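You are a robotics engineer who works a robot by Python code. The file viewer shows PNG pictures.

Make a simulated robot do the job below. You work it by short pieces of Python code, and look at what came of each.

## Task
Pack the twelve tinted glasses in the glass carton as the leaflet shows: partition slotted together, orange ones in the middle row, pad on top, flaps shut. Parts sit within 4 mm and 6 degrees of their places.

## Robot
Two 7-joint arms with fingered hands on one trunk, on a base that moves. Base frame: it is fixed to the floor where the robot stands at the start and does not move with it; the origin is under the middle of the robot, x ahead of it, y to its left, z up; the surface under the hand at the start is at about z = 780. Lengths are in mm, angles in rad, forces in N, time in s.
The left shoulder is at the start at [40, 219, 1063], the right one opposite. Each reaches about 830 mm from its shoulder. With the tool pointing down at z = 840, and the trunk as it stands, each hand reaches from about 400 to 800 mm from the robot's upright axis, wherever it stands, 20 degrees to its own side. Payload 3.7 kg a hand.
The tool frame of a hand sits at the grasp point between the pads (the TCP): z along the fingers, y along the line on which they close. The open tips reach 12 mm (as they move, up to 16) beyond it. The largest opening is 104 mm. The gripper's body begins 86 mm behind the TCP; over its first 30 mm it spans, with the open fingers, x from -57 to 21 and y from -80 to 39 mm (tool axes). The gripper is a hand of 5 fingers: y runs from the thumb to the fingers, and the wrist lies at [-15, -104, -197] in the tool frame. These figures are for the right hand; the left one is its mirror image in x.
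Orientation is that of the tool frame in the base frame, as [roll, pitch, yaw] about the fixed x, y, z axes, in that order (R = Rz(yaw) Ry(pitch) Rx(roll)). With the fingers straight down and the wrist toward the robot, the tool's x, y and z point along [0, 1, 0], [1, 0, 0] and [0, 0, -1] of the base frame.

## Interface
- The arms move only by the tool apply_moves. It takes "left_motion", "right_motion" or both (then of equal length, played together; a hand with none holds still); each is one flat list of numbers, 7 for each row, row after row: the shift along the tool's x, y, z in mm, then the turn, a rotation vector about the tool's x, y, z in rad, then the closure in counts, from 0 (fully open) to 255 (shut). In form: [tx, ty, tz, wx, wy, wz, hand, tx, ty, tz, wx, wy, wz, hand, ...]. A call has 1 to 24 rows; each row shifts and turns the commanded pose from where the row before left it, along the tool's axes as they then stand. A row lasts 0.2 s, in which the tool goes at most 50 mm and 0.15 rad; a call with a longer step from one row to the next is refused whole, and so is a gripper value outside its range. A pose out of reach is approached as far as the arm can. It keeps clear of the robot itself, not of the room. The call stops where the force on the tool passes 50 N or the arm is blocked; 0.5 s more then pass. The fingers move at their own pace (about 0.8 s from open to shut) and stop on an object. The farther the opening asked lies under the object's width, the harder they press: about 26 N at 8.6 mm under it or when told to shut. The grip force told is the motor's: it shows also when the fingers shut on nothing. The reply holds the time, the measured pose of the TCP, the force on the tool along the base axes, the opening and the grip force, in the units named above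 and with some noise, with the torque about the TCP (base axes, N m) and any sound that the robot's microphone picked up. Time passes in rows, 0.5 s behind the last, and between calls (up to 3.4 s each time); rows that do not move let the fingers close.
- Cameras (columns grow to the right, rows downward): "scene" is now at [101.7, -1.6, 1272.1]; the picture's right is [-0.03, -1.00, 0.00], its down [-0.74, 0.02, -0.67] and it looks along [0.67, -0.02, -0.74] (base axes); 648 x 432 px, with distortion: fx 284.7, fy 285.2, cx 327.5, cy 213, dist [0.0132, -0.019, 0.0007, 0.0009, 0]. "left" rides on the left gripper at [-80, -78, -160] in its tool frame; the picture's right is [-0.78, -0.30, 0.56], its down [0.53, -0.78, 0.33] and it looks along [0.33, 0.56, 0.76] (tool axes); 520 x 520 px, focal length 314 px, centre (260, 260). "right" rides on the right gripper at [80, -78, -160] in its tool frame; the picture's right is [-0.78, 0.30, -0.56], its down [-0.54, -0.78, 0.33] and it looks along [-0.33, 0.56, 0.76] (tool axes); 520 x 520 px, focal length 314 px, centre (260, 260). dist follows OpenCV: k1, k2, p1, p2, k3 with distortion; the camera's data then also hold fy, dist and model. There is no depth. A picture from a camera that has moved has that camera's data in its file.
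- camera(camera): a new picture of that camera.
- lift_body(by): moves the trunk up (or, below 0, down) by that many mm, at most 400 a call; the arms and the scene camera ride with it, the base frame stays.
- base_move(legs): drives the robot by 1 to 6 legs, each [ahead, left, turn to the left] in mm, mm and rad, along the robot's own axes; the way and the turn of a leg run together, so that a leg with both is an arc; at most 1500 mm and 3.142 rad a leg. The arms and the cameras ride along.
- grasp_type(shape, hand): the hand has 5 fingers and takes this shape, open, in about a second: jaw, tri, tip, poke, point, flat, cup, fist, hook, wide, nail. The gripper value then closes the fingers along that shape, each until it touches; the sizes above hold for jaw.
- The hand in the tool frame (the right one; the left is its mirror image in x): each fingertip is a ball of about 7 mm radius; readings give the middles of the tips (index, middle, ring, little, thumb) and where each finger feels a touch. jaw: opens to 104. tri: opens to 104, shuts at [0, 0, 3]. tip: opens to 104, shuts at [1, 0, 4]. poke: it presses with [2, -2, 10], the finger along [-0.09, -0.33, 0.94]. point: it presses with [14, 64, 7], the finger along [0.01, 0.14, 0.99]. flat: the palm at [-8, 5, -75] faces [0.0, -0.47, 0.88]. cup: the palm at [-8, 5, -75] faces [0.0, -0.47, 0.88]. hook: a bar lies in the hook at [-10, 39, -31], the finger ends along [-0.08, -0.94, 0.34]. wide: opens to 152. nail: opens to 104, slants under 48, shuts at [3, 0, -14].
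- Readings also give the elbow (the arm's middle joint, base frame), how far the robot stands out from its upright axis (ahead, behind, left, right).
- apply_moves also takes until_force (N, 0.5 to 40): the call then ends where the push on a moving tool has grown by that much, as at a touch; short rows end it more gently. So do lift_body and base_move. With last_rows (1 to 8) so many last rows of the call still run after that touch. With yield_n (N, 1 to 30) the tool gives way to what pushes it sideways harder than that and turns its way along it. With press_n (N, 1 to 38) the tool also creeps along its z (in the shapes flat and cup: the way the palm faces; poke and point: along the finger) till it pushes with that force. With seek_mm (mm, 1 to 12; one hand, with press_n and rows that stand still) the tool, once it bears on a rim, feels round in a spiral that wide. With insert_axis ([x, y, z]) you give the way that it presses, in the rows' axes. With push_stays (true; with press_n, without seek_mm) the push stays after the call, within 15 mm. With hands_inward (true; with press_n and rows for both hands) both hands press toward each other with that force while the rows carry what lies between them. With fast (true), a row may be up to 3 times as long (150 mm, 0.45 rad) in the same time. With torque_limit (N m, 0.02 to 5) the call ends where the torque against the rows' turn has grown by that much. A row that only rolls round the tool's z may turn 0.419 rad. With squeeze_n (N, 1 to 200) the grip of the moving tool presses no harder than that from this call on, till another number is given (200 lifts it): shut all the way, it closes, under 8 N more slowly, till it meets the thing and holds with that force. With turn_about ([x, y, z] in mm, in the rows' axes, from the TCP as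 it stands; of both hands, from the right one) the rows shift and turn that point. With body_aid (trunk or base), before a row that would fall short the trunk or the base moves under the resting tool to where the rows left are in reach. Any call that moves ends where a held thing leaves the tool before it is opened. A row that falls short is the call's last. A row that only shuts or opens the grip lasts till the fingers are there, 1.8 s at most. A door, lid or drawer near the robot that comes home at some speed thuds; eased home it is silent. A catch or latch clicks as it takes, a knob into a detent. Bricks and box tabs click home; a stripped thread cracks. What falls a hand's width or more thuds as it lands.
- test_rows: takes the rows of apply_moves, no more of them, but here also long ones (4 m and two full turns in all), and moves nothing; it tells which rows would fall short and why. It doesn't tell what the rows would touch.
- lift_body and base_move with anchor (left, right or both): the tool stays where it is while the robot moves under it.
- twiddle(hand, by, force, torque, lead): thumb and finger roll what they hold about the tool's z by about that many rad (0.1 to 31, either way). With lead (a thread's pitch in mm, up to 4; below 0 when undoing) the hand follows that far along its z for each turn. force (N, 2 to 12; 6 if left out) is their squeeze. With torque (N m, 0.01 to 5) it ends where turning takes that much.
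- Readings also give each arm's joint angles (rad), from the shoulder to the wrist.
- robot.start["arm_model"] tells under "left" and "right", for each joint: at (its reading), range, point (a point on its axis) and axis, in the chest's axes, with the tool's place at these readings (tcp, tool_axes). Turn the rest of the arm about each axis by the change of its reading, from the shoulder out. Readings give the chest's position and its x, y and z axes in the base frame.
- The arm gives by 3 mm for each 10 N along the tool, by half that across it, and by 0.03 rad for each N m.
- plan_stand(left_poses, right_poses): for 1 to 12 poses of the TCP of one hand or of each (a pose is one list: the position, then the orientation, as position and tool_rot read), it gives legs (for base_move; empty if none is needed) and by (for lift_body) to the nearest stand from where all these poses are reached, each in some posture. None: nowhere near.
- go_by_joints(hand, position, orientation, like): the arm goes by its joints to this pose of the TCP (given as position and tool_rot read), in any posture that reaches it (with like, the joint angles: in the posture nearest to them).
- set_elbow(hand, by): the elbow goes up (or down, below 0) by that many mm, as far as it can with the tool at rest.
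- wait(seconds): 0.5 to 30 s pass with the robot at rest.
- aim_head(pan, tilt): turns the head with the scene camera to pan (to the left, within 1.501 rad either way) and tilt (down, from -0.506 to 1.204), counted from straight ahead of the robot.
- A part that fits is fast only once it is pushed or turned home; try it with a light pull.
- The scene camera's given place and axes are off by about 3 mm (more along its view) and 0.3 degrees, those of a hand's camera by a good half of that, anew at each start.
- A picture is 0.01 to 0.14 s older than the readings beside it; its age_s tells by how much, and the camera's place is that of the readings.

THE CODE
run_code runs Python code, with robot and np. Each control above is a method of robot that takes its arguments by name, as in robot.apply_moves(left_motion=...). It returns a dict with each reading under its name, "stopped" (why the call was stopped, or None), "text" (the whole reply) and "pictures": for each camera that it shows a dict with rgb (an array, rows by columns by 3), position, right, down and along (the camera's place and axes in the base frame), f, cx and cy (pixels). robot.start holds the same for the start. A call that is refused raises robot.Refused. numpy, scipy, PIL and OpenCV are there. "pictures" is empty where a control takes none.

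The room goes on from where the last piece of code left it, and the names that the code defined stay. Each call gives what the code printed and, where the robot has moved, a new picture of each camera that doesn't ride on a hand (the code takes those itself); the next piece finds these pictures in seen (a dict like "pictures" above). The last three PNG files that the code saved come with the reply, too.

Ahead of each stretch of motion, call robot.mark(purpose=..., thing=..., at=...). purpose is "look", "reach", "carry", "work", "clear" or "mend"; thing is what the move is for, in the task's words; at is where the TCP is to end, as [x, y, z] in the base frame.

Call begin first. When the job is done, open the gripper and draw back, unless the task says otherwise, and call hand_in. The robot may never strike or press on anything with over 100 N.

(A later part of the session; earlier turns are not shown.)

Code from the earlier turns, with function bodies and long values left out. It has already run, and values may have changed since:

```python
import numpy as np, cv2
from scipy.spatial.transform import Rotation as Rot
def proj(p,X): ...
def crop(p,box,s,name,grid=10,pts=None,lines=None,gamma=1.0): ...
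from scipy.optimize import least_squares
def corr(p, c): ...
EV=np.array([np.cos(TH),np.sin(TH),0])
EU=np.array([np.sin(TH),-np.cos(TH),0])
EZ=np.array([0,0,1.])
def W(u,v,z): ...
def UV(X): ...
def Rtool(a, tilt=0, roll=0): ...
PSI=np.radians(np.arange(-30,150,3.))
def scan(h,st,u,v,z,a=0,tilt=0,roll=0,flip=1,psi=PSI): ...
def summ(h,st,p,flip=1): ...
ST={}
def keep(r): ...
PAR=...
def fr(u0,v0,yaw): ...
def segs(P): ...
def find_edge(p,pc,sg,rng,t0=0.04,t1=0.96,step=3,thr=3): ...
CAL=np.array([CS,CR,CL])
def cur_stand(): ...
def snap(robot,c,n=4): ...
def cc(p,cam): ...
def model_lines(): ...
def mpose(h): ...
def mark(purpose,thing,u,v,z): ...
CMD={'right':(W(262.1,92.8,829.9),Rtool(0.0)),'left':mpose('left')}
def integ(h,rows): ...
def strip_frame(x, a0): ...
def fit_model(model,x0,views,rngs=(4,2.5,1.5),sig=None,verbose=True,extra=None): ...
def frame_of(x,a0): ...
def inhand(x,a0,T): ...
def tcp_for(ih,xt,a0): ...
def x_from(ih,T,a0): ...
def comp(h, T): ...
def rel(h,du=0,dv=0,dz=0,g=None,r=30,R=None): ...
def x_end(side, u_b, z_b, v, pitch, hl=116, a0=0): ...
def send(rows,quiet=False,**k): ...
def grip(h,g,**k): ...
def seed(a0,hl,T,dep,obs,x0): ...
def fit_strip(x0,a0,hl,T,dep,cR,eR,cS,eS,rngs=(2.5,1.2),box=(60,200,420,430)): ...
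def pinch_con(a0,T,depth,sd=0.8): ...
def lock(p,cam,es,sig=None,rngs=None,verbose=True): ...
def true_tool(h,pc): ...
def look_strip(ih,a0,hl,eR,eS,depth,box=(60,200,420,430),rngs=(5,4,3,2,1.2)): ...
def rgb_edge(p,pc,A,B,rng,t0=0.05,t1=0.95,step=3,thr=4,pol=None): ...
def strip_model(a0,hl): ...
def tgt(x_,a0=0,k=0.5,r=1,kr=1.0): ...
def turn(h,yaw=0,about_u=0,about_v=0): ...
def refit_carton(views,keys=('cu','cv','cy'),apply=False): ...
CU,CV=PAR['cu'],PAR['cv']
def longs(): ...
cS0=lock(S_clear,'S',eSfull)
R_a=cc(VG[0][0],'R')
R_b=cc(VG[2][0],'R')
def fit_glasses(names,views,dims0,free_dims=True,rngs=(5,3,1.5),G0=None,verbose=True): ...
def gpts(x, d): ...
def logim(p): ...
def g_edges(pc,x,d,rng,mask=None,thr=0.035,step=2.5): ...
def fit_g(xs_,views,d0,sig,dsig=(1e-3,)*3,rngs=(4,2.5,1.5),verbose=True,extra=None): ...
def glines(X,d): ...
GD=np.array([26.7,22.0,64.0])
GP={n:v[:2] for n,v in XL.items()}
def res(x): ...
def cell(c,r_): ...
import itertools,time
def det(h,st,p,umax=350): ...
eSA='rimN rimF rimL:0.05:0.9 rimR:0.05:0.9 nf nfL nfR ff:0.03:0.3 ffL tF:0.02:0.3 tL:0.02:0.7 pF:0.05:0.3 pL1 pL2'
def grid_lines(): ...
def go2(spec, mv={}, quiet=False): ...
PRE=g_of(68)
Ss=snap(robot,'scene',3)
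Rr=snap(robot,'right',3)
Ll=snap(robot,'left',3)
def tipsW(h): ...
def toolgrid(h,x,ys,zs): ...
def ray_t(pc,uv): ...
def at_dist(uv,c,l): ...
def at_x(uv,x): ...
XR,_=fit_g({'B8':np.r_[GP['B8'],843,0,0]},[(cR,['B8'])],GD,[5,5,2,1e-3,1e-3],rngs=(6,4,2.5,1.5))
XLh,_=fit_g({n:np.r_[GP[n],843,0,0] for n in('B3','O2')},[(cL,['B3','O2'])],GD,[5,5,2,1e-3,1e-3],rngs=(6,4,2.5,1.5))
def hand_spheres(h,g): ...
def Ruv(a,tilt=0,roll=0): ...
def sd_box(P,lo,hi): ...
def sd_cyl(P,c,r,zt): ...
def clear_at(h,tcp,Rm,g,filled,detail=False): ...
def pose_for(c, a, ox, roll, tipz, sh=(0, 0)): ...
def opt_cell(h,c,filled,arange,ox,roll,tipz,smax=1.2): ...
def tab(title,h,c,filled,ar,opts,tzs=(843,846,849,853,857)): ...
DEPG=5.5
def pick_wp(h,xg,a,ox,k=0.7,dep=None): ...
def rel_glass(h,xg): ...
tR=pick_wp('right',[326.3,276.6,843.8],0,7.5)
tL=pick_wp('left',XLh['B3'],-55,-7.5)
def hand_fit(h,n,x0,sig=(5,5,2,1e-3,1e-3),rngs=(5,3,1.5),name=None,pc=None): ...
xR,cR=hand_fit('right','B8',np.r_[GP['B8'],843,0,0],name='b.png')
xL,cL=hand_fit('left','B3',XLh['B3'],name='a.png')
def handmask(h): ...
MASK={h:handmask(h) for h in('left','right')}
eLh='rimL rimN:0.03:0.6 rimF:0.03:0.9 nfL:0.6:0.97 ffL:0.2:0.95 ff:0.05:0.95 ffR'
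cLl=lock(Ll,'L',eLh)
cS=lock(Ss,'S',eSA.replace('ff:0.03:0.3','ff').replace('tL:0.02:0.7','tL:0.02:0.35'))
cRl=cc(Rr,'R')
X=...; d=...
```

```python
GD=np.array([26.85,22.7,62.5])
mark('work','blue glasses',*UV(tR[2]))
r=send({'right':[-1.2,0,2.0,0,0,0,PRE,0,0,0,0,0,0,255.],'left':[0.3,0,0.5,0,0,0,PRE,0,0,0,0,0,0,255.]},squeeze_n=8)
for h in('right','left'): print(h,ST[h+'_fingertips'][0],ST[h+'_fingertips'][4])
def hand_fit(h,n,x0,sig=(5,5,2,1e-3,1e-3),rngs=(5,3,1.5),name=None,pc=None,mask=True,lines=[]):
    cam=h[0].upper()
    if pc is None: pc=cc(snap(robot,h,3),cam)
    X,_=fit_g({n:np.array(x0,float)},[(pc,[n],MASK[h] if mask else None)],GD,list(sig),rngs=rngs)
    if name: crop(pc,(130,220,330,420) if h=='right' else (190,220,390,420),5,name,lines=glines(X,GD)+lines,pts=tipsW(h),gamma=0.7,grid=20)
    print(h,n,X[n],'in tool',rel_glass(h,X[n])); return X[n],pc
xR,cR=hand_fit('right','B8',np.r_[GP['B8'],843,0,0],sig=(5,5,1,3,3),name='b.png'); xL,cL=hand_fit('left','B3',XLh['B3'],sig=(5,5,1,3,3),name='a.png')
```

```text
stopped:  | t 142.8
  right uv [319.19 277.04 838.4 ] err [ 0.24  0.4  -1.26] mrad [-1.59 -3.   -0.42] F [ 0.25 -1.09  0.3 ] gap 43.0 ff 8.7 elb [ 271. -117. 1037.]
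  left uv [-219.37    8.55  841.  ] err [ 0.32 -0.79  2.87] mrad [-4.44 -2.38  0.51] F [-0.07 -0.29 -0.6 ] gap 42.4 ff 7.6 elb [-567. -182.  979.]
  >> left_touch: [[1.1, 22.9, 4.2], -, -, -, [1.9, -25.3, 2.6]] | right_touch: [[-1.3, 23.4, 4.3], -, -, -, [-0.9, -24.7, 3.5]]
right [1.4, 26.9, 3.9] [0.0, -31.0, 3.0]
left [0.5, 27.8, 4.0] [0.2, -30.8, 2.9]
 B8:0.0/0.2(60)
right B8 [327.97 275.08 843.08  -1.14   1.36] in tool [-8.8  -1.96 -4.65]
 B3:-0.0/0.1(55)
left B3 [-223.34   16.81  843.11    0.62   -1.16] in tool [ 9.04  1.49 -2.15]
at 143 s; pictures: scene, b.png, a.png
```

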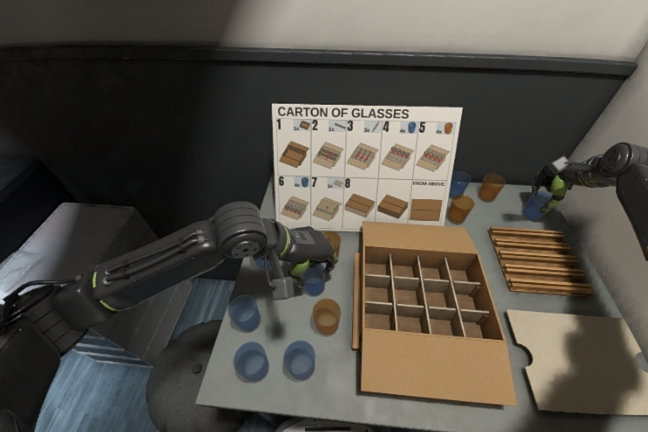

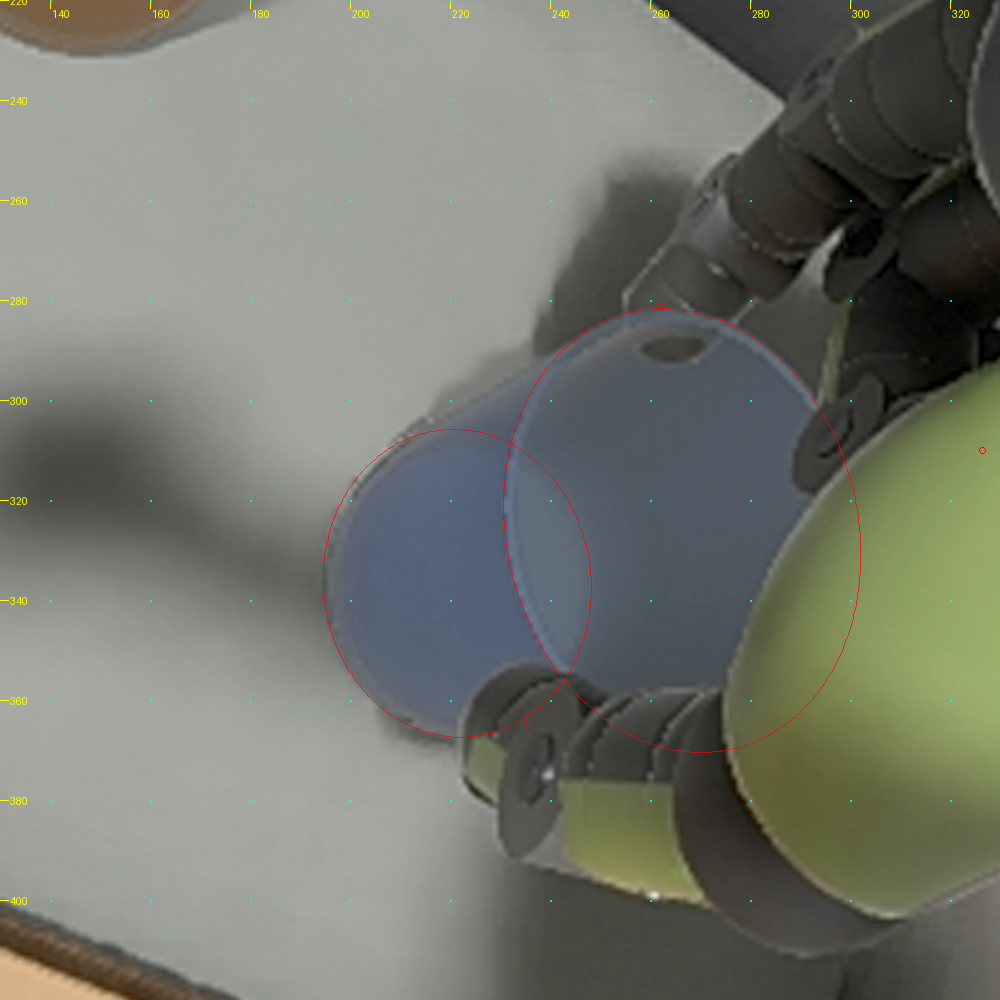

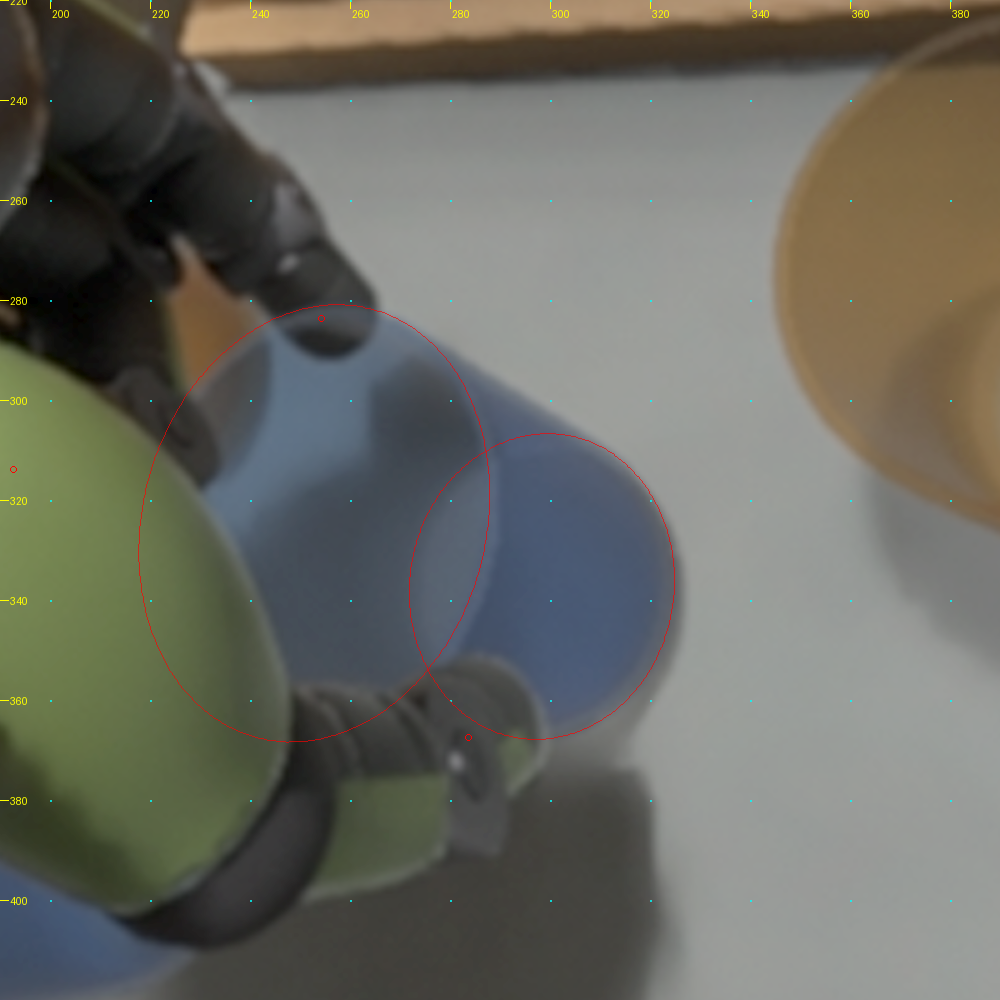

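```python
IG={}
def set_ig(h,xg,T=None):
    p,R_=T or mpose(h); ax=-EZ+np.radians(xg[3])*EU+np.radians(xg[4])*EV
    IG[h]=(R_.T@(W(*xg[:3])-p),R_.T@ax/np.linalg.norm(ax))
def pred_g(h,T=None):
    p,R_=T or mpose(h); c=p+R_@IG[h][0]; ax=R_@IG[h][1]; ax=ax/-ax[2]; return np.r_[UV(c),np.degrees(ax@EU),np.degrees(ax@EV)]
def held_fit(h,n,pc,T,name=None,rngs=(5,3,1.5),lines=[],sz=0.8):
    x0=pred_g(h,T); ft=ST[h+'_fingertips']; y0=(ft[0][1]+ft[4][1]+1)/2; z0=IG[h][0][2]; ay0=IG[h][1][1]
    def ex(x):
        c=T[1].T@(W(*x[:3])-T[0]); ax=T[1].T@(-EZ+np.radians(x[3])*EU+np.radians(x[4])*EV); return [(c[1]-y0)/0.6,(c[2]-z0)/sz,np.degrees(ax[1]-ay0)/1.5]
    X,_=fit_g({n:x0},[(pc,[n],MASK[h])],GD,[5,5,5,6,6],rngs=rngs,extra=ex); x=X[n]
    if name: crop(pc,(110,200,350,440) if h=='right' else (170,200,410,440),4.5,name,lines=glines(X,GD)+lines,gamma=0.7,grid=20)
    set_ig(h,x,T); print(h,n,'top',x[:3],'tilt',x[3:],'bottom',x[:2]+np.radians(x[3:])*63,'in tool',IG[h][0],np.degrees(IG[h][1][:2])); return x
def place_pose(h,uv,ztop,a,level=1.0):
    R0=Rtool(a); ax=IG[h][1]; rv=np.cross(ax,[0,0,1.]); R1=R0@Rot.from_rotvec(level*rv).as_matrix()
    return W(uv[0],uv[1],ztop)-R1@IG[h][0],R1
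set_ig('right',np.r_[xR[:2],843,0,0]); set_ig('left',np.r_[xL[:2],843,0,0])
xR=held_fit('right','B8',cR,mpose('right')); xL=held_fit('left','B3',cL,mpose('left'))
for h in IG: IG[h]=(IG[h][0],np.array([0,0,1.]))
cR4=cell(4,1)+[-0.6,-0.6]; cL1=cell(1,1)+[0.6,-0.6]
pR=place_pose('right',cR4,926,41); pL=place_pose('left',cL1,926,-41)
mark('carry','blue glasses',*UV(pR[0]))
kw=dict(vmax=36,wmax=0.11,acc=9)
r=go2({'right':([rel('right',dz=75,r=50),dict(p=W(190,150,945),R=Rtool(22),r=70),dict(p=pR[0]+18*EZ,R=pR[1],r=17),dict(p=pR[0],R=pR[1])],kw),
       'left':([rel('left',dz=95,r=45),dict(p=pL[0]+18*EZ,R=pL[1],r=17),dict(p=pL[0],R=pL[1])],kw,3)})
Rr=snap(robot,'right',3); Ll=snap(robot,'left',3)
crop(cc(Ll,'L'),(0,0,520,520),2.3,'a.png',lines=model_lines()+grid_lines()+glines({'a':pred_g('left')},GD),gamma=0.7,grid=40)
crop(cc(Rr,'R'),(0,0,520,520),2.3,'b.png',lines=model_lines()+grid_lines()+glines({'a':pred_g('right')},GD),gamma=0.7,grid=40)
```

```text
B8:0.0/0.3(57)
right B8 top [328.16 275.39 842.91] tilt [-1.13  0.83] bottom [326.92 276.3 ] in tool [-8.98 -1.66 -4.48] [1.31 0.92]
 B3:-0.0/0.1(54)
left B3 top [-223.89   15.29  844.41] tilt [1.09 0.01] bottom [-222.68   15.29] in tool [ 8.1   0.16 -3.45] [-0.34  0.93]
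rows 15
stopped:  | t 146.2
  right uv [ 75.65  49.1  920.4 ] err [-0.55 -0.52 -1.12] mrad [-4.02 -0.85 -1.  ] F [-0.37  0.19 -1.1 ] gap 43.4 ff 7.5 elb [ 355. -232. 1091.]
  left uv [-87.68  46.86 923.7 ] err [-1.05 -1.96  1.15] mrad [-1.39  3.87 -3.83] F [-0.29 -0.34 -0.7 ] gap 41.9 ff 7.9 elb [-434.  -86. 1017.]
  >> left_touch: [[1.1, 22.4, 4.0], -, -, -, [1.6, -25.8, 1.9]] | right_touch: [[-1.5, 22.8, 4.2], -, -, -, [-1.1, -24.8, 2.1]]
at 146 s; pictures: scene, a.png, b.png
```

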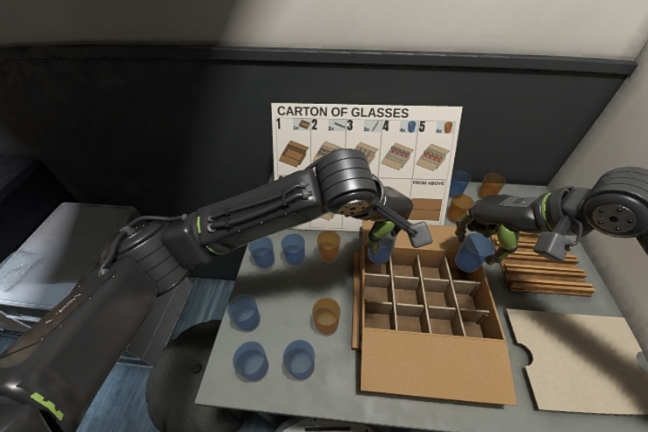

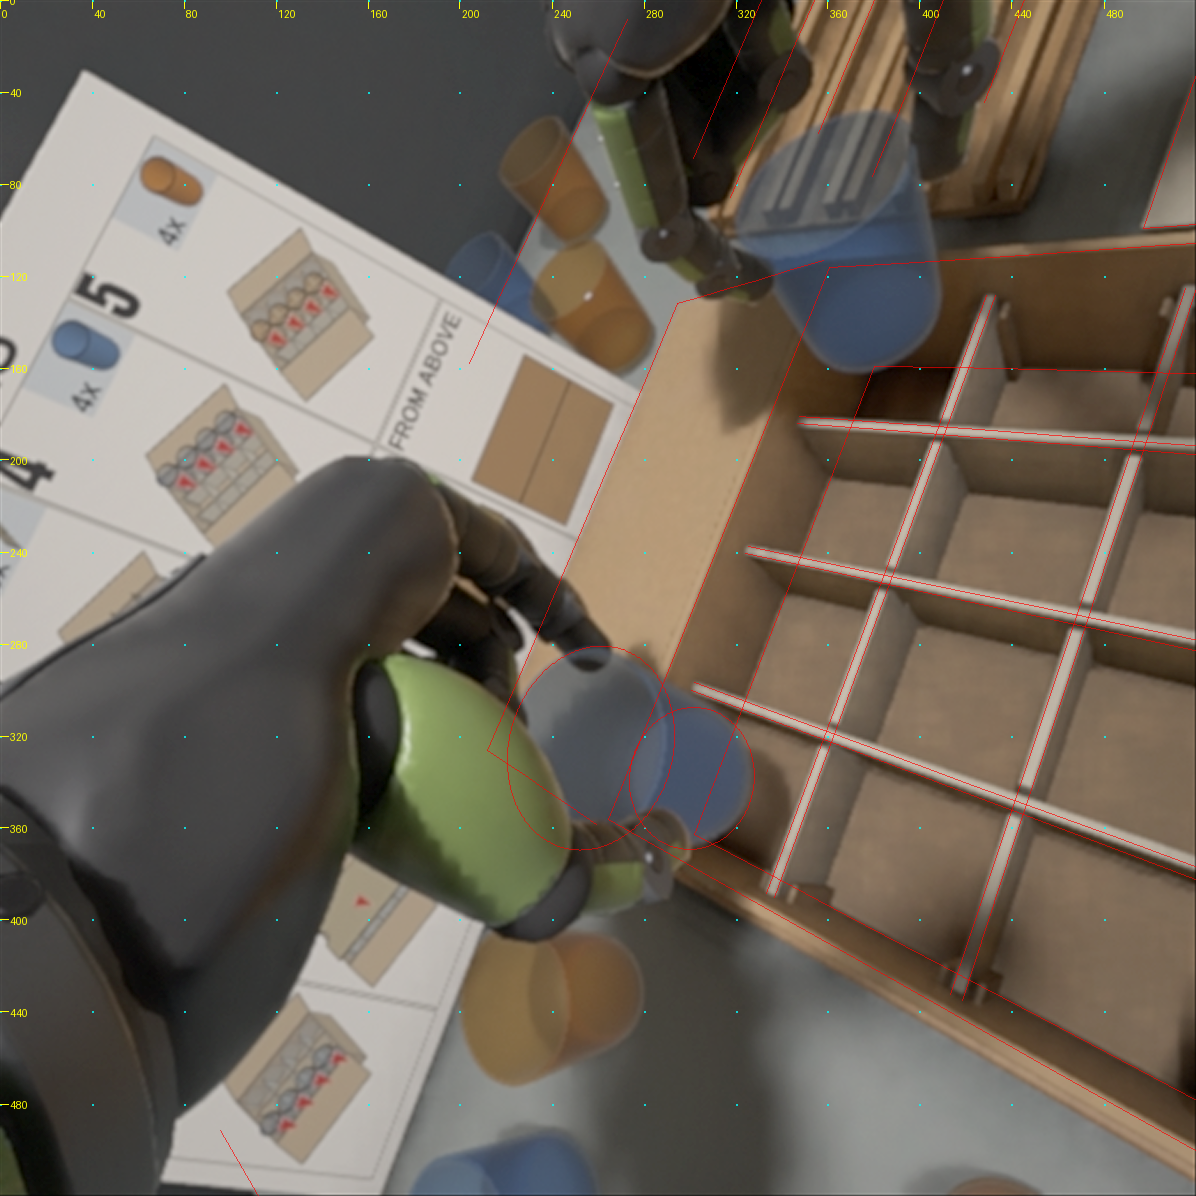

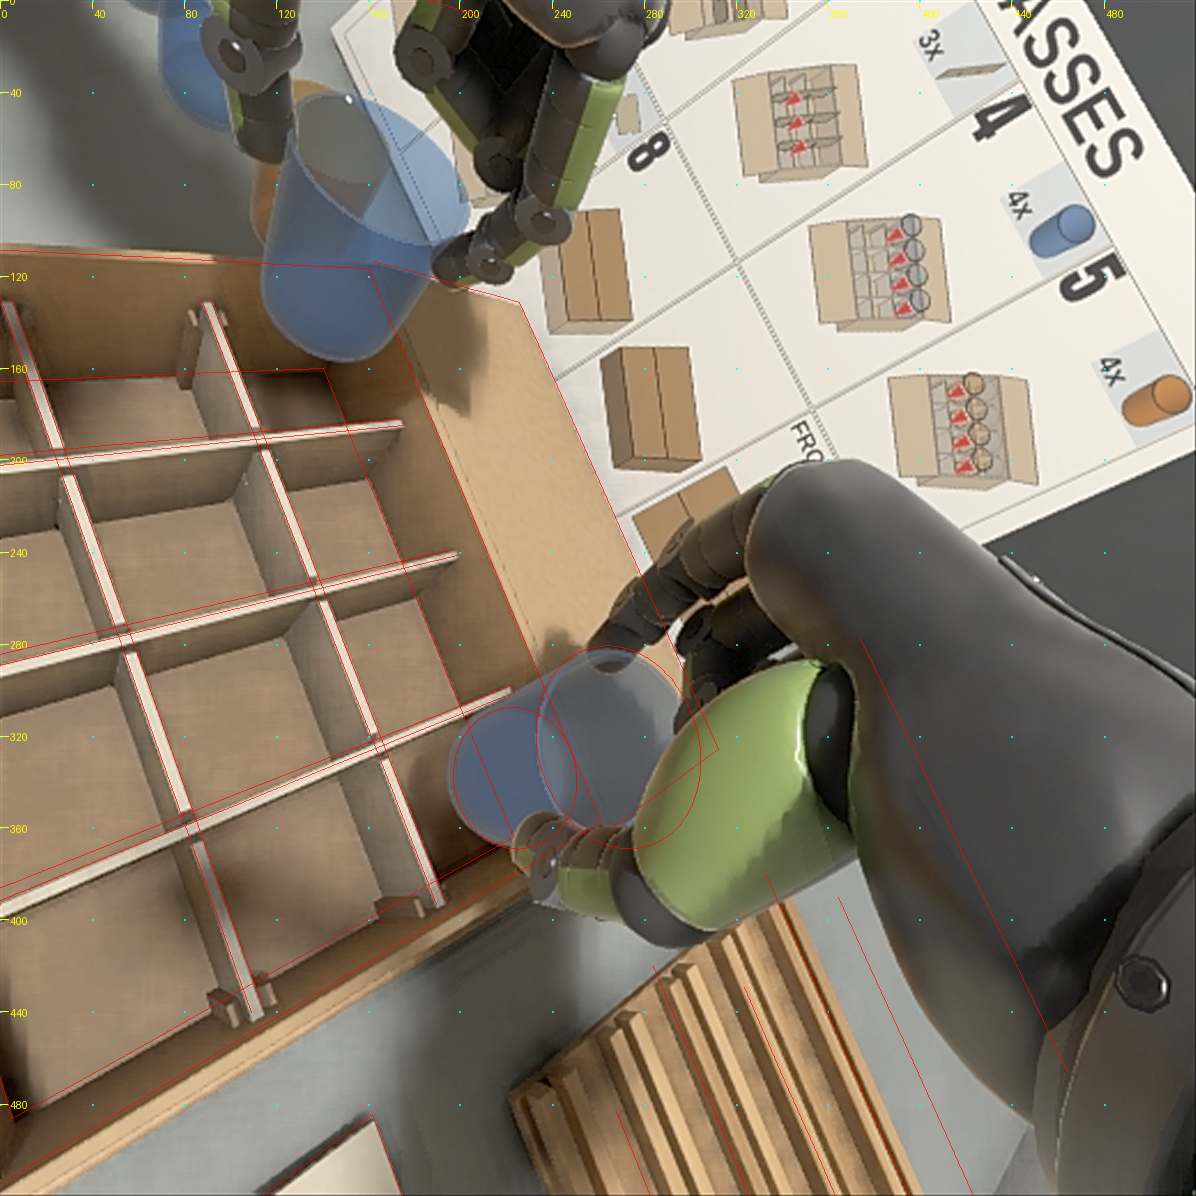

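```python
import cv2
def ownmask(h):
    M=np.zeros((520,520),np.uint8)
    P=np.array([(250,285),(262,250),(295,215),(345,193),(375,193),(440,235),(520,285),(520,520),(445,520),(385,420),(370,385),(300,420),(225,400),(210,370),(225,345),(270,350),(275,310)])
    if h=='left': P[:,0]=520-P[:,0]
    cv2.fillPoly(M,[P.astype(np.int32)],1); return M
OWN={h:ownmask(h) for h in('left','right')}
PT=np.array([[-29.6,0],[29.6,0],[-59.3,0],[0,0],[59.3,0]],float)  # offset, slope of each strip
def all_edges(PT_=None):
    PT_=PT if PT_ is None else PT_; D=segs(PAR); C=fr(PAR['cu'],PAR['cv'],PAR['cy'])
    E={k:D[k] for k in'rimF rimN rimL rimR ff ffR ffL nf nfR nfL'.split()}
    for i,(o,s) in enumerate(PT_):
        for sg in(-1,1):
            if i<2: E[f'l{i}{sg}']=(C(-112,o+1.5*sg-112*s,834.6),C(112,o+1.5*sg+112*s,834.6),C(0,o,834.6))
            else: E[f's{i}{sg}']=(C(o+1.5*sg-84*s,-84,834.6),C(o+1.5*sg+84*s,84,834.6),C(o,0,834.6))
    return E
def collect(p,pc,cam,rng,E,skip=()):
    M=[]; cp=UV(pc['position'])-np.array([CU,CV,0]); mk=OWN.get({'L':'left','R':'right'}.get(cam))
    for k,sg in E.items():
        if k in skip: continue
        try: m=find_edge(p,pc,sg,rng,0.03,0.97,step=5)
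        except Exception: continue
        keep_=[]
        for t,xy,n in m:
            X=sg[0]+t*(sg[1]-sg[0])
            if (X-pc['position'])@pc['along']<40: continue
            if mk is not None and mk[int(xy[1]),int(xy[0])]: continue
            if k[0] in'ls':
                q=UV(X)-np.array([CU,CV,0]); w=q+(cp-q)*(854.2-q[2])/(cp[2]-q[2])
                if abs(w[0])>114 or abs(w[1])>85: continue
            keep_.append((t,xy,n))
        if len(keep_)>=3: M.append((k,)+tuple(np.array([a[j] for a in keep_]) for j in range(3)))
    return M
def autolock(p,cam,rngs=(4.5,2.5,1.3),verbose=True,skip=()):
    sig=np.array((1.5,1.5,1.5,.003,.003,.003) if cam!='S' else (.5,.5,.5,.001,.001,.001)); c=CAL['SRL'.index(cam)]; x=np.zeros(6); E=all_edges()
    if cam=='S': rngs=(2,1.3)
    for rng in rngs:
        M=collect(p,corr(p,c+x),cam,rng,E,skip)
        def res(x,rep=False):
            pc=corr(p,c+x); r=[]; o=''; f=max(0.4,rng/4)
            for e,t,xy,N in M:
                d=((proj(pc,E[e][0]+t[:,None]*(E[e][1]-E[e][0]))-xy)*N).sum(1)
                r+=list(f*np.sign(d)*np.sqrt(np.log1p((d/f)**2))/0.25*min(1,np.sqrt(4/len(d)))*(0.6 if e[0] in'ls' else 1)); o+=f' {e}:{np.median(d):.1f}'
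            if rep: print('lock',cam,x[:3].round(1),(1000*x[3:]).round(1),o if verbose else len(M))
            return np.r_[r,x/sig]
        x=least_squares(res,x,x_scale='jac').x
    res(x,True); out=corr(p,c+x); out['nom']=corr(p,c); out['x']=x; return out
# strips' own places from three views
vs=[(Rr,'R'),(Ll,'L'),(Ss,'S')]
for it in range(2):
    pcs=[autolock(p,cam,verbose=False) for p,cam in vs]; E=all_edges(); Ms=[collect(p,pc,cam,2.5 if cam!='S' else 1.3,E) for (p,cam),pc in zip(vs,pcs)]
    def res(x):
        E=all_edges(x.reshape(5,2)); r=[]
        for pc,M in zip(pcs,Ms):
            for e,t,xy,N in M:
                if e[0] in'ls': d=((proj(pc,E[e][0]+t[:,None]*(E[e][1]-E[e][0]))-xy)*N).sum(1); r+=list(d)
        return np.array(r)
    PT=least_squares(res,PT.ravel(),loss='cauchy',f_scale=0.5,x_scale='jac').x.reshape(5,2); print(PT[:,0],1000*PT[:,1])
cR=autolock(Rr,'R'); cL=autolock(Ll,'L'); TT={'right':true_tool('right',cR),'left':true_tool('left',cL)}
for h in TT: print(h,'true',UV(TT[h][0]),'read',UV(mpose(h)[0]),'cmd',UV(CMD[h][0]))
xR=held_fit('right','B8',cR,TT['right'],'b.png'); xL=held_fit('left','B3',cL,TT['left'],'a.png')
X,_=fit_g({'B8':xR},[(cR,['B8'],MASK['right']),(cL,['B8'])],GD,[5,5,5,6,6],rngs=(4,2.5,1.5)); print('two views',X,cell(4,1))
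X2,_=fit_g({'B3':xL},[(cL,['B3'],MASK['left']),(cR,['B3'])],GD,[5,5,5,6,6],rngs=(4,2.5,1.5)); print('two views',X2,cell(1,1))
def sph_lines(h,T,g,pc):
    S=hand_spheres(h,g).reshape(-1,4)[[0,7,11,12,19,23]]; L=[]
    for s in S:
        c=T[0]+T[1]@s[:3]; d=c-pc['position']; d/=np.linalg.norm(d); e1=np.cross(d,EZ); e1/=np.linalg.norm(e1); e2=np.cross(d,e1)
        L.append(np.array([c+s[3]*(np.cos(a)*e1+np.sin(a)*e2) for a in np.linspace(0,2*np.pi,30)]))
    return L
crop(cR,(80,0,290,170),6.5,'c.png',lines=glines(X2,GD)+sph_lines('left',TT['left'],43,cR),gamma=0.6,grid=20)
```

```text
lock R [-1.  -1.2  0.3] [ 1.3  2.  -1.4] 15
lock L [-0.   1.3 -0.7] [ 2.2 -0.4 -0.6] 15
lock S [-0.1  0.  -0.3] [ 0.6  0.1 -0.3] 20
[-29.63  29.54 -58.78   0.71  59.87] [ -0.52  -0.68 -15.21 -15.59 -25.37]
lock R [-1.1 -1.1  0.3] [ 1.6  2.3 -1.3] 15
lock L [-0.   0.9 -0.9] [ 1.2 -0.4  0. ] 15
lock S [-0.   0.  -0.3] [ 0.6  0.1 -0.3] 20
[-29.67  29.51 -58.71   0.75  59.9 ] [ -0.62  -0.95 -16.48 -15.93 -25.51]
lock R [-1.2 -1.   0.2] [ 1.9  2.4 -1.1]  rimF:-0.2 rimL:-0.0 rimR:-0.0 ff:-0.2 ffL:0.1 l0-1:0.1 l01:0.1 l1-1:0.2 l11:0.1 s2-1:0.2 s21:0.1 s3-1:0.1 s31:0.1 s4-1:0.1 s41:0.1
lock L [ 0.   0.8 -1. ] [ 1.  -0.6  0.1]  rimF:-0.2 rimL:0.0 rimR:0.1 ff:-0.2 ffR:0.1 l0-1:0.5 l01:0.2 l1-1:0.3 l11:0.3 s2-1:0.3 s21:0.5 s3-1:0.3 s31:0.4 s4-1:0.3 s41:0.6
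right true [ 74.15  49.13 920.23] read [ 75.65  49.1  920.4 ] cmd [ 76.2   49.61 921.52]
left true [-88.41  46.2  924.23] read [-87.68  46.86 923.7 ] cmd [-86.63  48.82 922.55]
 B8:-0.0/0.2(64)
right B8 top [ 82.65  53.67 923.87] tilt [-2.64 -1.62] bottom [79.75 51.89] in tool [-9.4  -2.15 -3.63] [3.05 0.58]
 B3:-0.0/0.1(56)
left B3 top [-95.8   52.24 928.32] tilt [1.86 0.42] bottom [-93.76  52.7 ] in tool [ 9.55 -0.34 -4.07] [-1.25  1.68]
 B8:0.1/0.2(64) B8:-0.1/0.5(111)
two views {'B8': array([ 82.79,  52.22, 925.29,  -2.85,  -1.01])} [84.67 54.86]
 B3:0.2/0.3(56) B3:0.1/0.3(117)
two views {'B3': array([-95.65,  52.81, 928.31,   1.5 ,  -0.43])} [-93.23  54.86]
at 146 s; pictures: b.png, a.png, c.png
```

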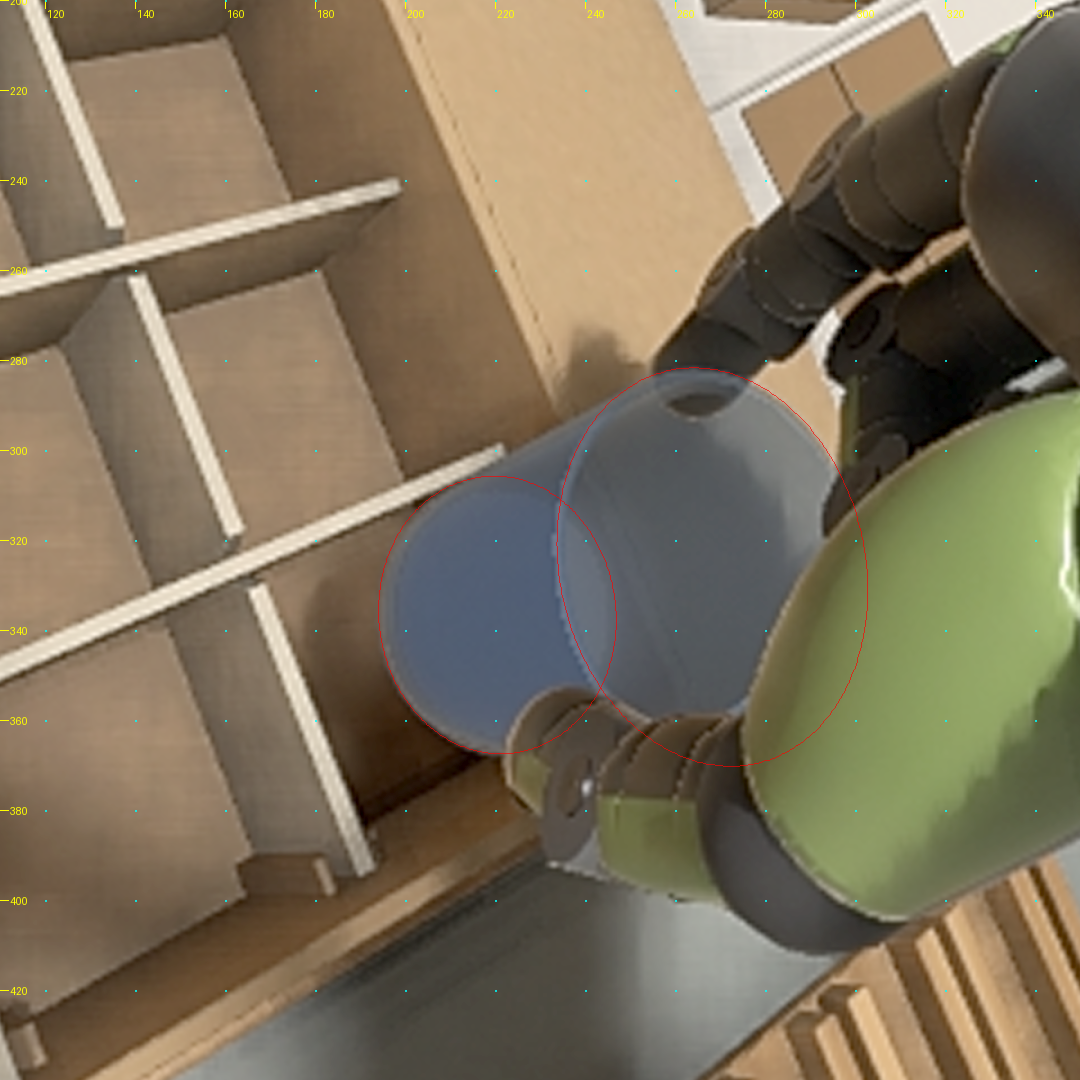

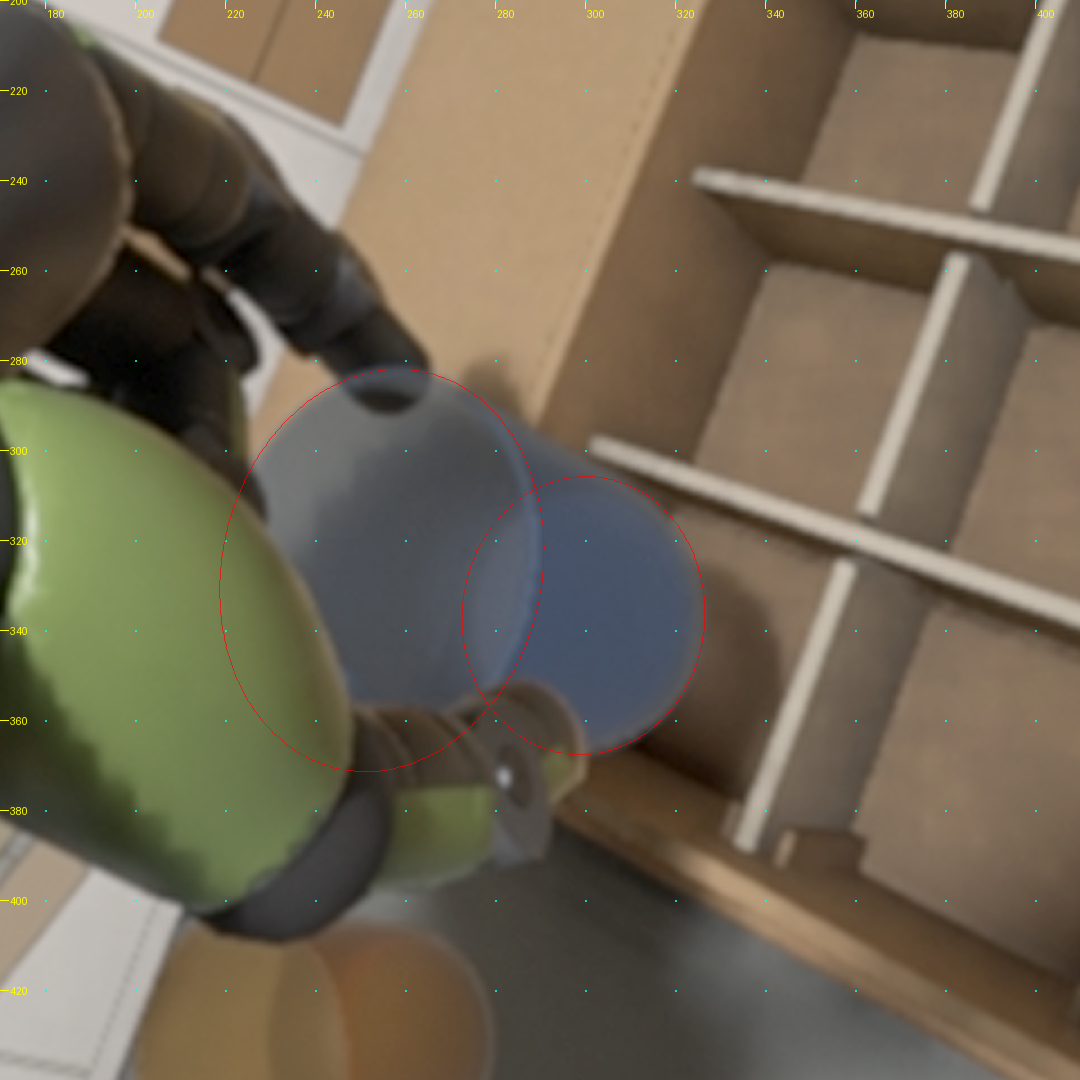

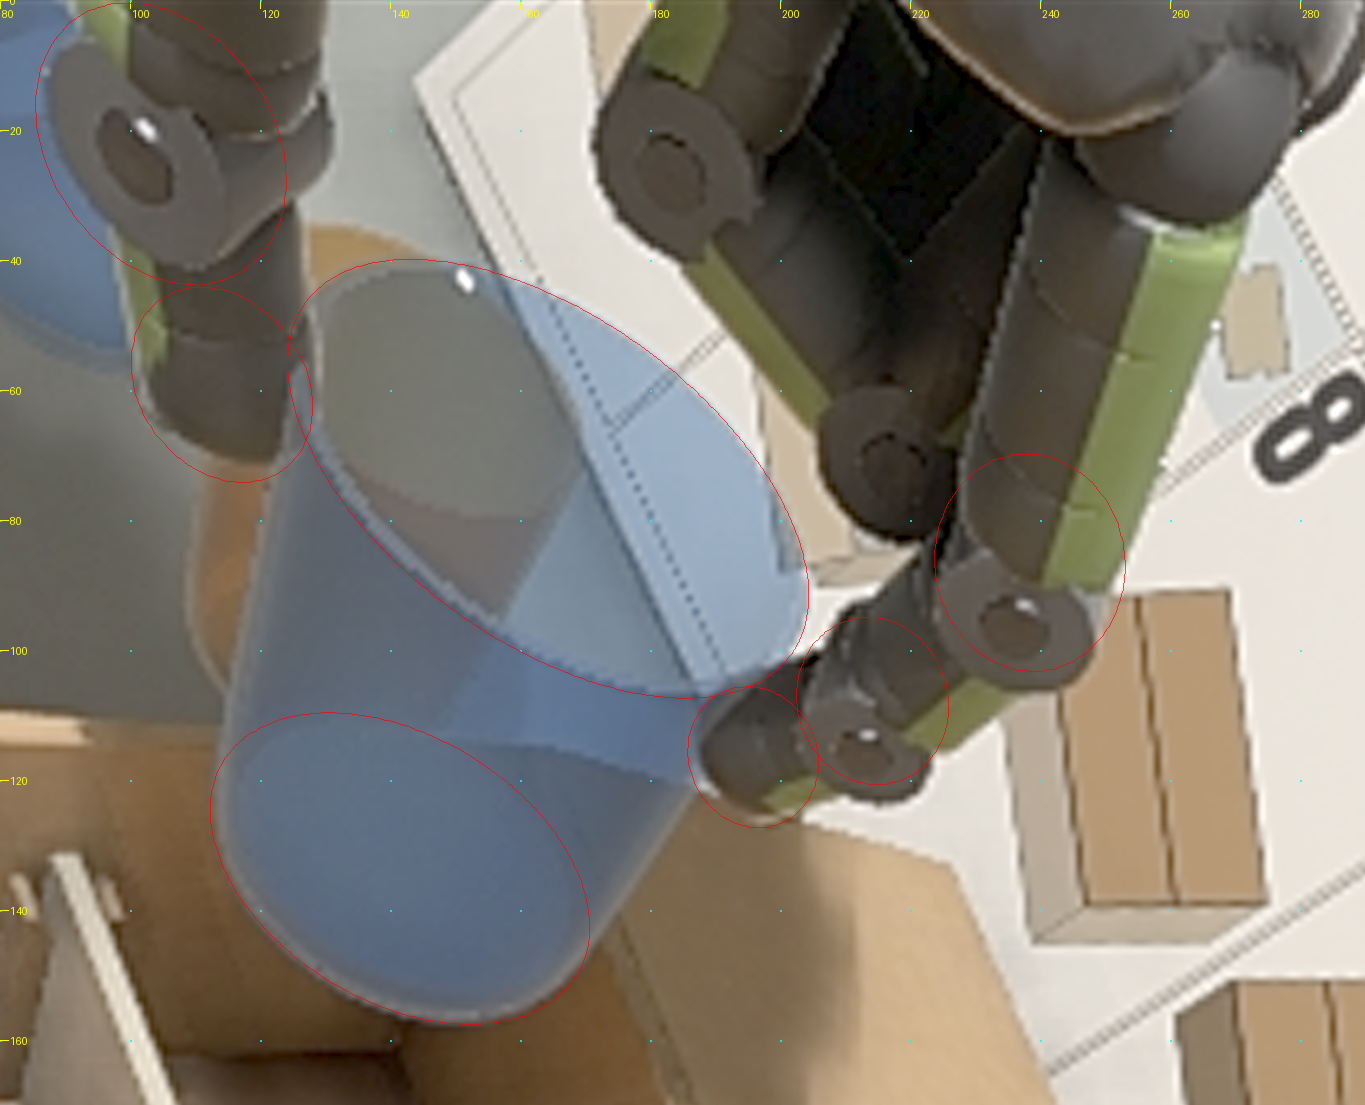

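```python
def hand_spheres(h,g):
    si=1.5+(68-g)*0.27; st_=5+(68-g)*0.10
    ch=[[(0.7,g/2+6,4,7),(2.5,g/2+6+si,-12,7.5),(5,44.5-(68-g)*0.1,-35,9)],[(0,-g/2-9,3,8),(0,-g/2-9-st_,-15,10),(-4,-44,-46,12)]]
    out=[]
    for c in ch:
        c=np.array(c,float); out.append(np.vstack([np.linspace(c[0],c[1],8),np.linspace(c[1],c[2],5)[1:]]))
    out=np.array(out)
    if h=='left': out[...,0]*=-1
    return out
UVM=np.array([EU,EV,EZ])
def cellc(c,r_):
    C=lambda i,v: PT[2+i,0]+PT[2+i,1]*v; v=(2-r_)*59.2
    ub=[-116.8]+[C(i,v)+s*1.5 for i in range(3) for s in(-1,1)]+[116.8]; vb=[87.5,PT[1,0]+1.5,PT[1,0]-1.5,PT[0,0]+1.5,PT[0,0]-1.5,-87.5]
    return UV(fr(PAR['cu'],PAR['cv'],PAR['cy'])((ub[2*c-2]+ub[2*c-1])/2,(vb[2*r_-2]+vb[2*r_-1])/2,0))[:2]
FILLED={}
def plan_place(h,c,ar,zts=(847,849,851,853,855),level=0.0,gopen=54,smax=1.0):
    g=ST[h+'_finger_gap']; nb=[np.array(v) for v in FILLED.values()]; out={}
    for zt in zts:
        b=(-99,)
        for a in ar:
            for sh in itertools.product((-smax,0,smax),repeat=2):
                p,R_=place_pose(h,cellc(*c)+sh,zt,a,level); t=UV(p); Rm=UVM@R_
                v=min(clear_at(h,t,Rm,g,nb),clear_at(h,t,Rm,gopen,nb)+1.5)-0.1*np.abs(sh).sum()
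                if v>b[0]: b=(round(v,1),a,sh,clear_at(h,t,Rm,g,nb,True),clear_at(h,t,Rm,gopen,nb,True))
        print(h,c,zt,*b); out[zt]=b
    return out
set_ig('right',(xR+X['B8'])/2,TT['right']); set_ig('left',(xL+X2['B3'])/2,TT['left']); print(IG)
oR=plan_place('right',(4,1),range(32,54,2)); oL=plan_place('left',(1,1),range(-54,-30,2))
st=cur_stand(); print(summ('right',st,(76,49,921,41),-1), summ('right',st,(76,49,846,41),-1))
```

```text
{'right': (array([-8.97, -2.74, -4.34]), array([0.05, 0.02, 1.  ])), 'left': (array([ 9.68, -0.07, -4.06]), array([-0.02,  0.02,  1.  ]))}
right (4, 1) 847 -3.1 40 (0, 0) {'wall': [-1.6, 3.1], 'part': [-3.1, -3.0]} {'wall': [-3.5, 0.5], 'part': [-3.1, -3.1]}
right (4, 1) 849 -1.1 42 (0, 0) {'wall': [-0.1, 2.8], 'part': [-1.1, -1.0]} {'wall': [-1.8, 0.0], 'part': [-1.1, -1.1]}
right (4, 1) 851 0.9 44 (0, 0) {'wall': [1.7, 2.5], 'part': [0.9, 1.1]} {'wall': [-0.3, -0.4], 'part': [1.0, 0.9]}
right (4, 1) 853 2.4 44 (-1.0, -1.0) {'wall': [3.3, 4.2], 'part': [2.9, 2.9]} {'wall': [1.1, 1.2], 'part': [3.1, 2.9]}
right (4, 1) 855 2.7 44 (-1.0, -1.0) {'wall': [3.9, 4.9], 'part': [4.9, 4.9]} {'wall': [1.4, 1.9], 'part': [5.1, 4.9]}
left (1, 1) 847 -2.9 -34 (0, 0) {'wall': [-1.7, 5.2], 'part': [-0.8, -2.9]} {'wall': [-4.0, 2.6], 'part': [-2.7, -1.4]}
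left (1, 1) 849 -0.9 -38 (0, 0) {'wall': [0.8, 3.5], 'part': [0.1, -0.9]} {'wall': [-1.3, 0.6], 'part': [-0.9, -0.1]}
left (1, 1) 851 1.1 -40 (0, 0) {'wall': [2.6, 3.1], 'part': [1.7, 1.1]} {'wall': [0.2, 0.0], 'part': [1.1, 1.5]}
left (1, 1) 853 2.9 -40 (1.0, -1.0) {'wall': [4.1, 4.7], 'part': [3.3, 3.1]} {'wall': [1.6, 1.6], 'part': [3.1, 3.8]}
left (1, 1) 855 3.3 -40 (1.0, -1.0) {'wall': [4.8, 5.5], 'part': [5.3, 5.1]} {'wall': [2.0, 2.2], 'part': [5.1, 5.7]}
psi 18..102 best 39 m0.34j4 elb u 182..361 z 887..1186 psi -3..111 best 33 m0.40j4 elb u 75..357 z 850..1177
at 146 s; pictures: none, as the robot has not moved
```

```python
x_,y_,th=ST['robot x, y, heading']; e=np.array(ST['right_elbow'])[:2]-[x_,y_]; print(ST['stands out'],'elbow in robot frame',e@[np.cos(th),np.sin(th)],e@[np.sin(th),-np.cos(th)])
for z in(921,846):
    q,el,m=scan('right',st,76,49,z,43,flip=-1)
    for k in range(10,45,3): print(z,round(np.degrees(PSI[k])),el[k].round(),m[k].min().round(2))
Ss2=snap(robot,'scene',3); crop(cc(Ss2,'S'),(440,120,648,330),5,'a.png',grid=20,gamma=0.7)
```

```text
[485.0, 351.0, 305.0, 602.0] elbow in robot frame 97.20720991386284 524.8399930843325
921 0 [ 107. -174.  876.] -0.14
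921 9 [ 145. -186.  879.] -0.04
921 18 [ 183. -198.  888.] 0.07
921 27 [ 219. -208.  904.] 0.18
921 36 [ 253. -216.  925.] 0.31
921 45 [ 283. -223.  951.] 0.35
921 54 [ 309. -229.  982.] 0.35
921 63 [ 330. -232. 1016.] 0.35
921 72 [ 346. -233. 1053.] 0.35
921 81 [ 356. -232. 1092.] 0.35
921 90 [ 361. -229. 1133.] 0.35
921 99 [ 359. -224. 1173.] 0.33
846 0 [  89. -227.  850.] 0.07
846 9 [ 127. -239.  853.] 0.15
846 18 [ 165. -248.  862.] 0.25
846 27 [ 201. -255.  877.] 0.36
846 36 [ 236. -259.  896.] 0.42
846 45 [ 267. -261.  921.] 0.42
846 54 [ 294. -260.  949.] 0.42
846 63 [ 317. -256.  982.] 0.42
846 72 [ 336. -249. 1016.] 0.42
846 81 [ 348. -241. 1053.] 0.42
846 90 [ 355. -229. 1091.] 0.42
846 99 [ 356. -216. 1128.] 0.42
at 146 s; pictures: a.png
```

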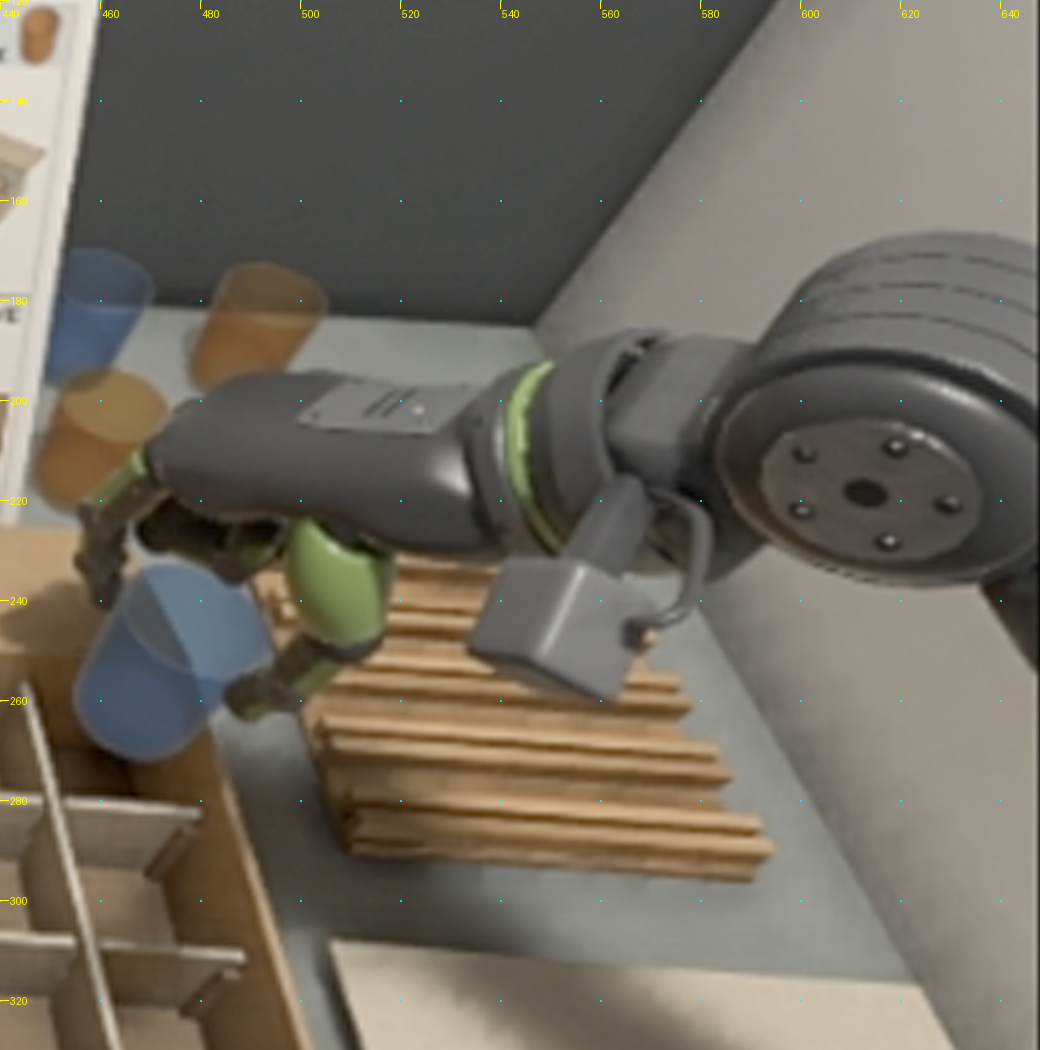

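```python
mark('carry','blue glasses',*cellc(4,1),848)
r=keep(robot.set_elbow(hand='right',by=-95)); print(r['stopped'],UV(r['right_elbow']),UV(mpose('right')[0]))
def place_wps(h,c,a,sh,zt,T,k=0.6,level=0.0):
    uv=cellc(*c)+sh; p1,R1=place_pose(h,uv,zt,a,level); ax=R1@IG[h][1]; ax=ax/-ax[2]
    off=k*(CMD[h][0]-T[0]); dR=Rot.from_matrix(T[1].T@CMD[h][1]).as_rotvec(); R1=R1@Rot.from_rotvec(k*dR).as_matrix()
    hor=ax+EZ; z0=UV(T[0]+T[1]@IG[h][0])[2]
    top=p1+off-hor*45; 
    return [dict(p=top+(z0-4-zt)*EZ,R=R1,r=3),dict(p=top+(896-zt)*EZ,R=R1,r=8),dict(p=p1+off,R=R1)]
Rr=snap(robot,'right',3); cR=autolock(Rr,'R',verbose=False); TT['right']=true_tool('right',cR); print(pred_g('right',TT['right']))
wR=place_wps('right',(4,1),44,(-0.7,-0.7),852.5,TT['right']); wL=place_wps('left',(1,1),-40,(0.7,-0.7),852.5,TT['left'])
print([UV(w['p']) for w in wR],[UV(w['p']) for w in wL])
kw=dict(vmax=5,acc=3,vend=2.5,wmax=0.03)
r=go2({'right':(wR,kw),'left':(wL,kw)},mv=dict(until_force=2.5))
def look_held(h,n,name,rngs=(5,3,1.5)):
    cam=h[0].upper(); p=snap(robot,h,3); pc=autolock(p,cam,verbose=False); TT[h]=true_tool(h,pc); print(h,'true',UV(TT[h][0]),'cmd',UV(CMD[h][0]))
    return held_fit(h,n,pc,TT[h],name,rngs),pc
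xR,cR=look_held('right','B8','b.png'); xL,cL=look_held('left','B3','a.png')
```

```text
None [ 327.21 -232.3  1009.2 ] [ 75.53  49.43 920.6 ]
lock R [-1.3 -1.   0.2] [ 1.9  2.7 -1.1] 15
[ 82.47  53.2  924.8   -2.69  -1.18]
[array([ 78.4 ,  51.36, 917.11]), array([ 78.4 ,  51.36, 892.31]), array([ 76.26,  50.26, 848.81])] [array([-85.64,  49.4 , 919.24]), array([-85.64,  49.4 , 890.93]), array([-84.17,  49.45, 847.43])]
rows 17
stopped:  | t 151.1
  right uv [ 77.12  50.08 850.6 ] err [ 0.86 -0.18  1.79] mrad [-0.95  0.09  2.05] F [-0.08  0.53 -0.2 ] gap 43.2 ff 8.2 elb [ 318. -254.  988.]
  left uv [-84.25  48.3  848.9 ] err [-0.08 -1.14  1.47] mrad [-2.04  0.84 -1.87] F [-0.18  0.97 -0.5 ] gap 41.9 ff 7.9 elb [-439. -109.  984.]
  >> left_touch: [[1.0, 21.3, 3.8], -, -, -, [1.6, -24.9, 2.5]] | right_touch: [[0.1, 22.9, 4.1], -, -, -, [-1.4, -24.6, 3.4]]
lock R [-2.1 -0.3  0.9] [ 1.9  1.2 -0.1] 15
right true [ 75.74  49.39 849.01] cmd [ 76.26  50.26 848.81]
 B8:0.0/0.4(41)
right B8 top [ 83.63  55.04 853.64] tilt [-4.49 -3.38] bottom [78.69 51.32] in tool [-9.58 -1.44 -4.64] [5.47 0.62]
lock L [-1.   2.  -1.3] [ 1.5 -0.6 -1.6] 15
left true [-86.38  47.8  849.87] cmd [-84.17  49.45 847.43]
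 B3:0.1/0.4(44)
left B3 top [-93.45  52.84 853.54] tilt [ 3.13 -0.02] bottom [-90.    52.82] in tool [ 8.65 -0.66 -3.7 ] [-2.25  1.91]
at 151 s; pictures: scene, b.png, a.png
```

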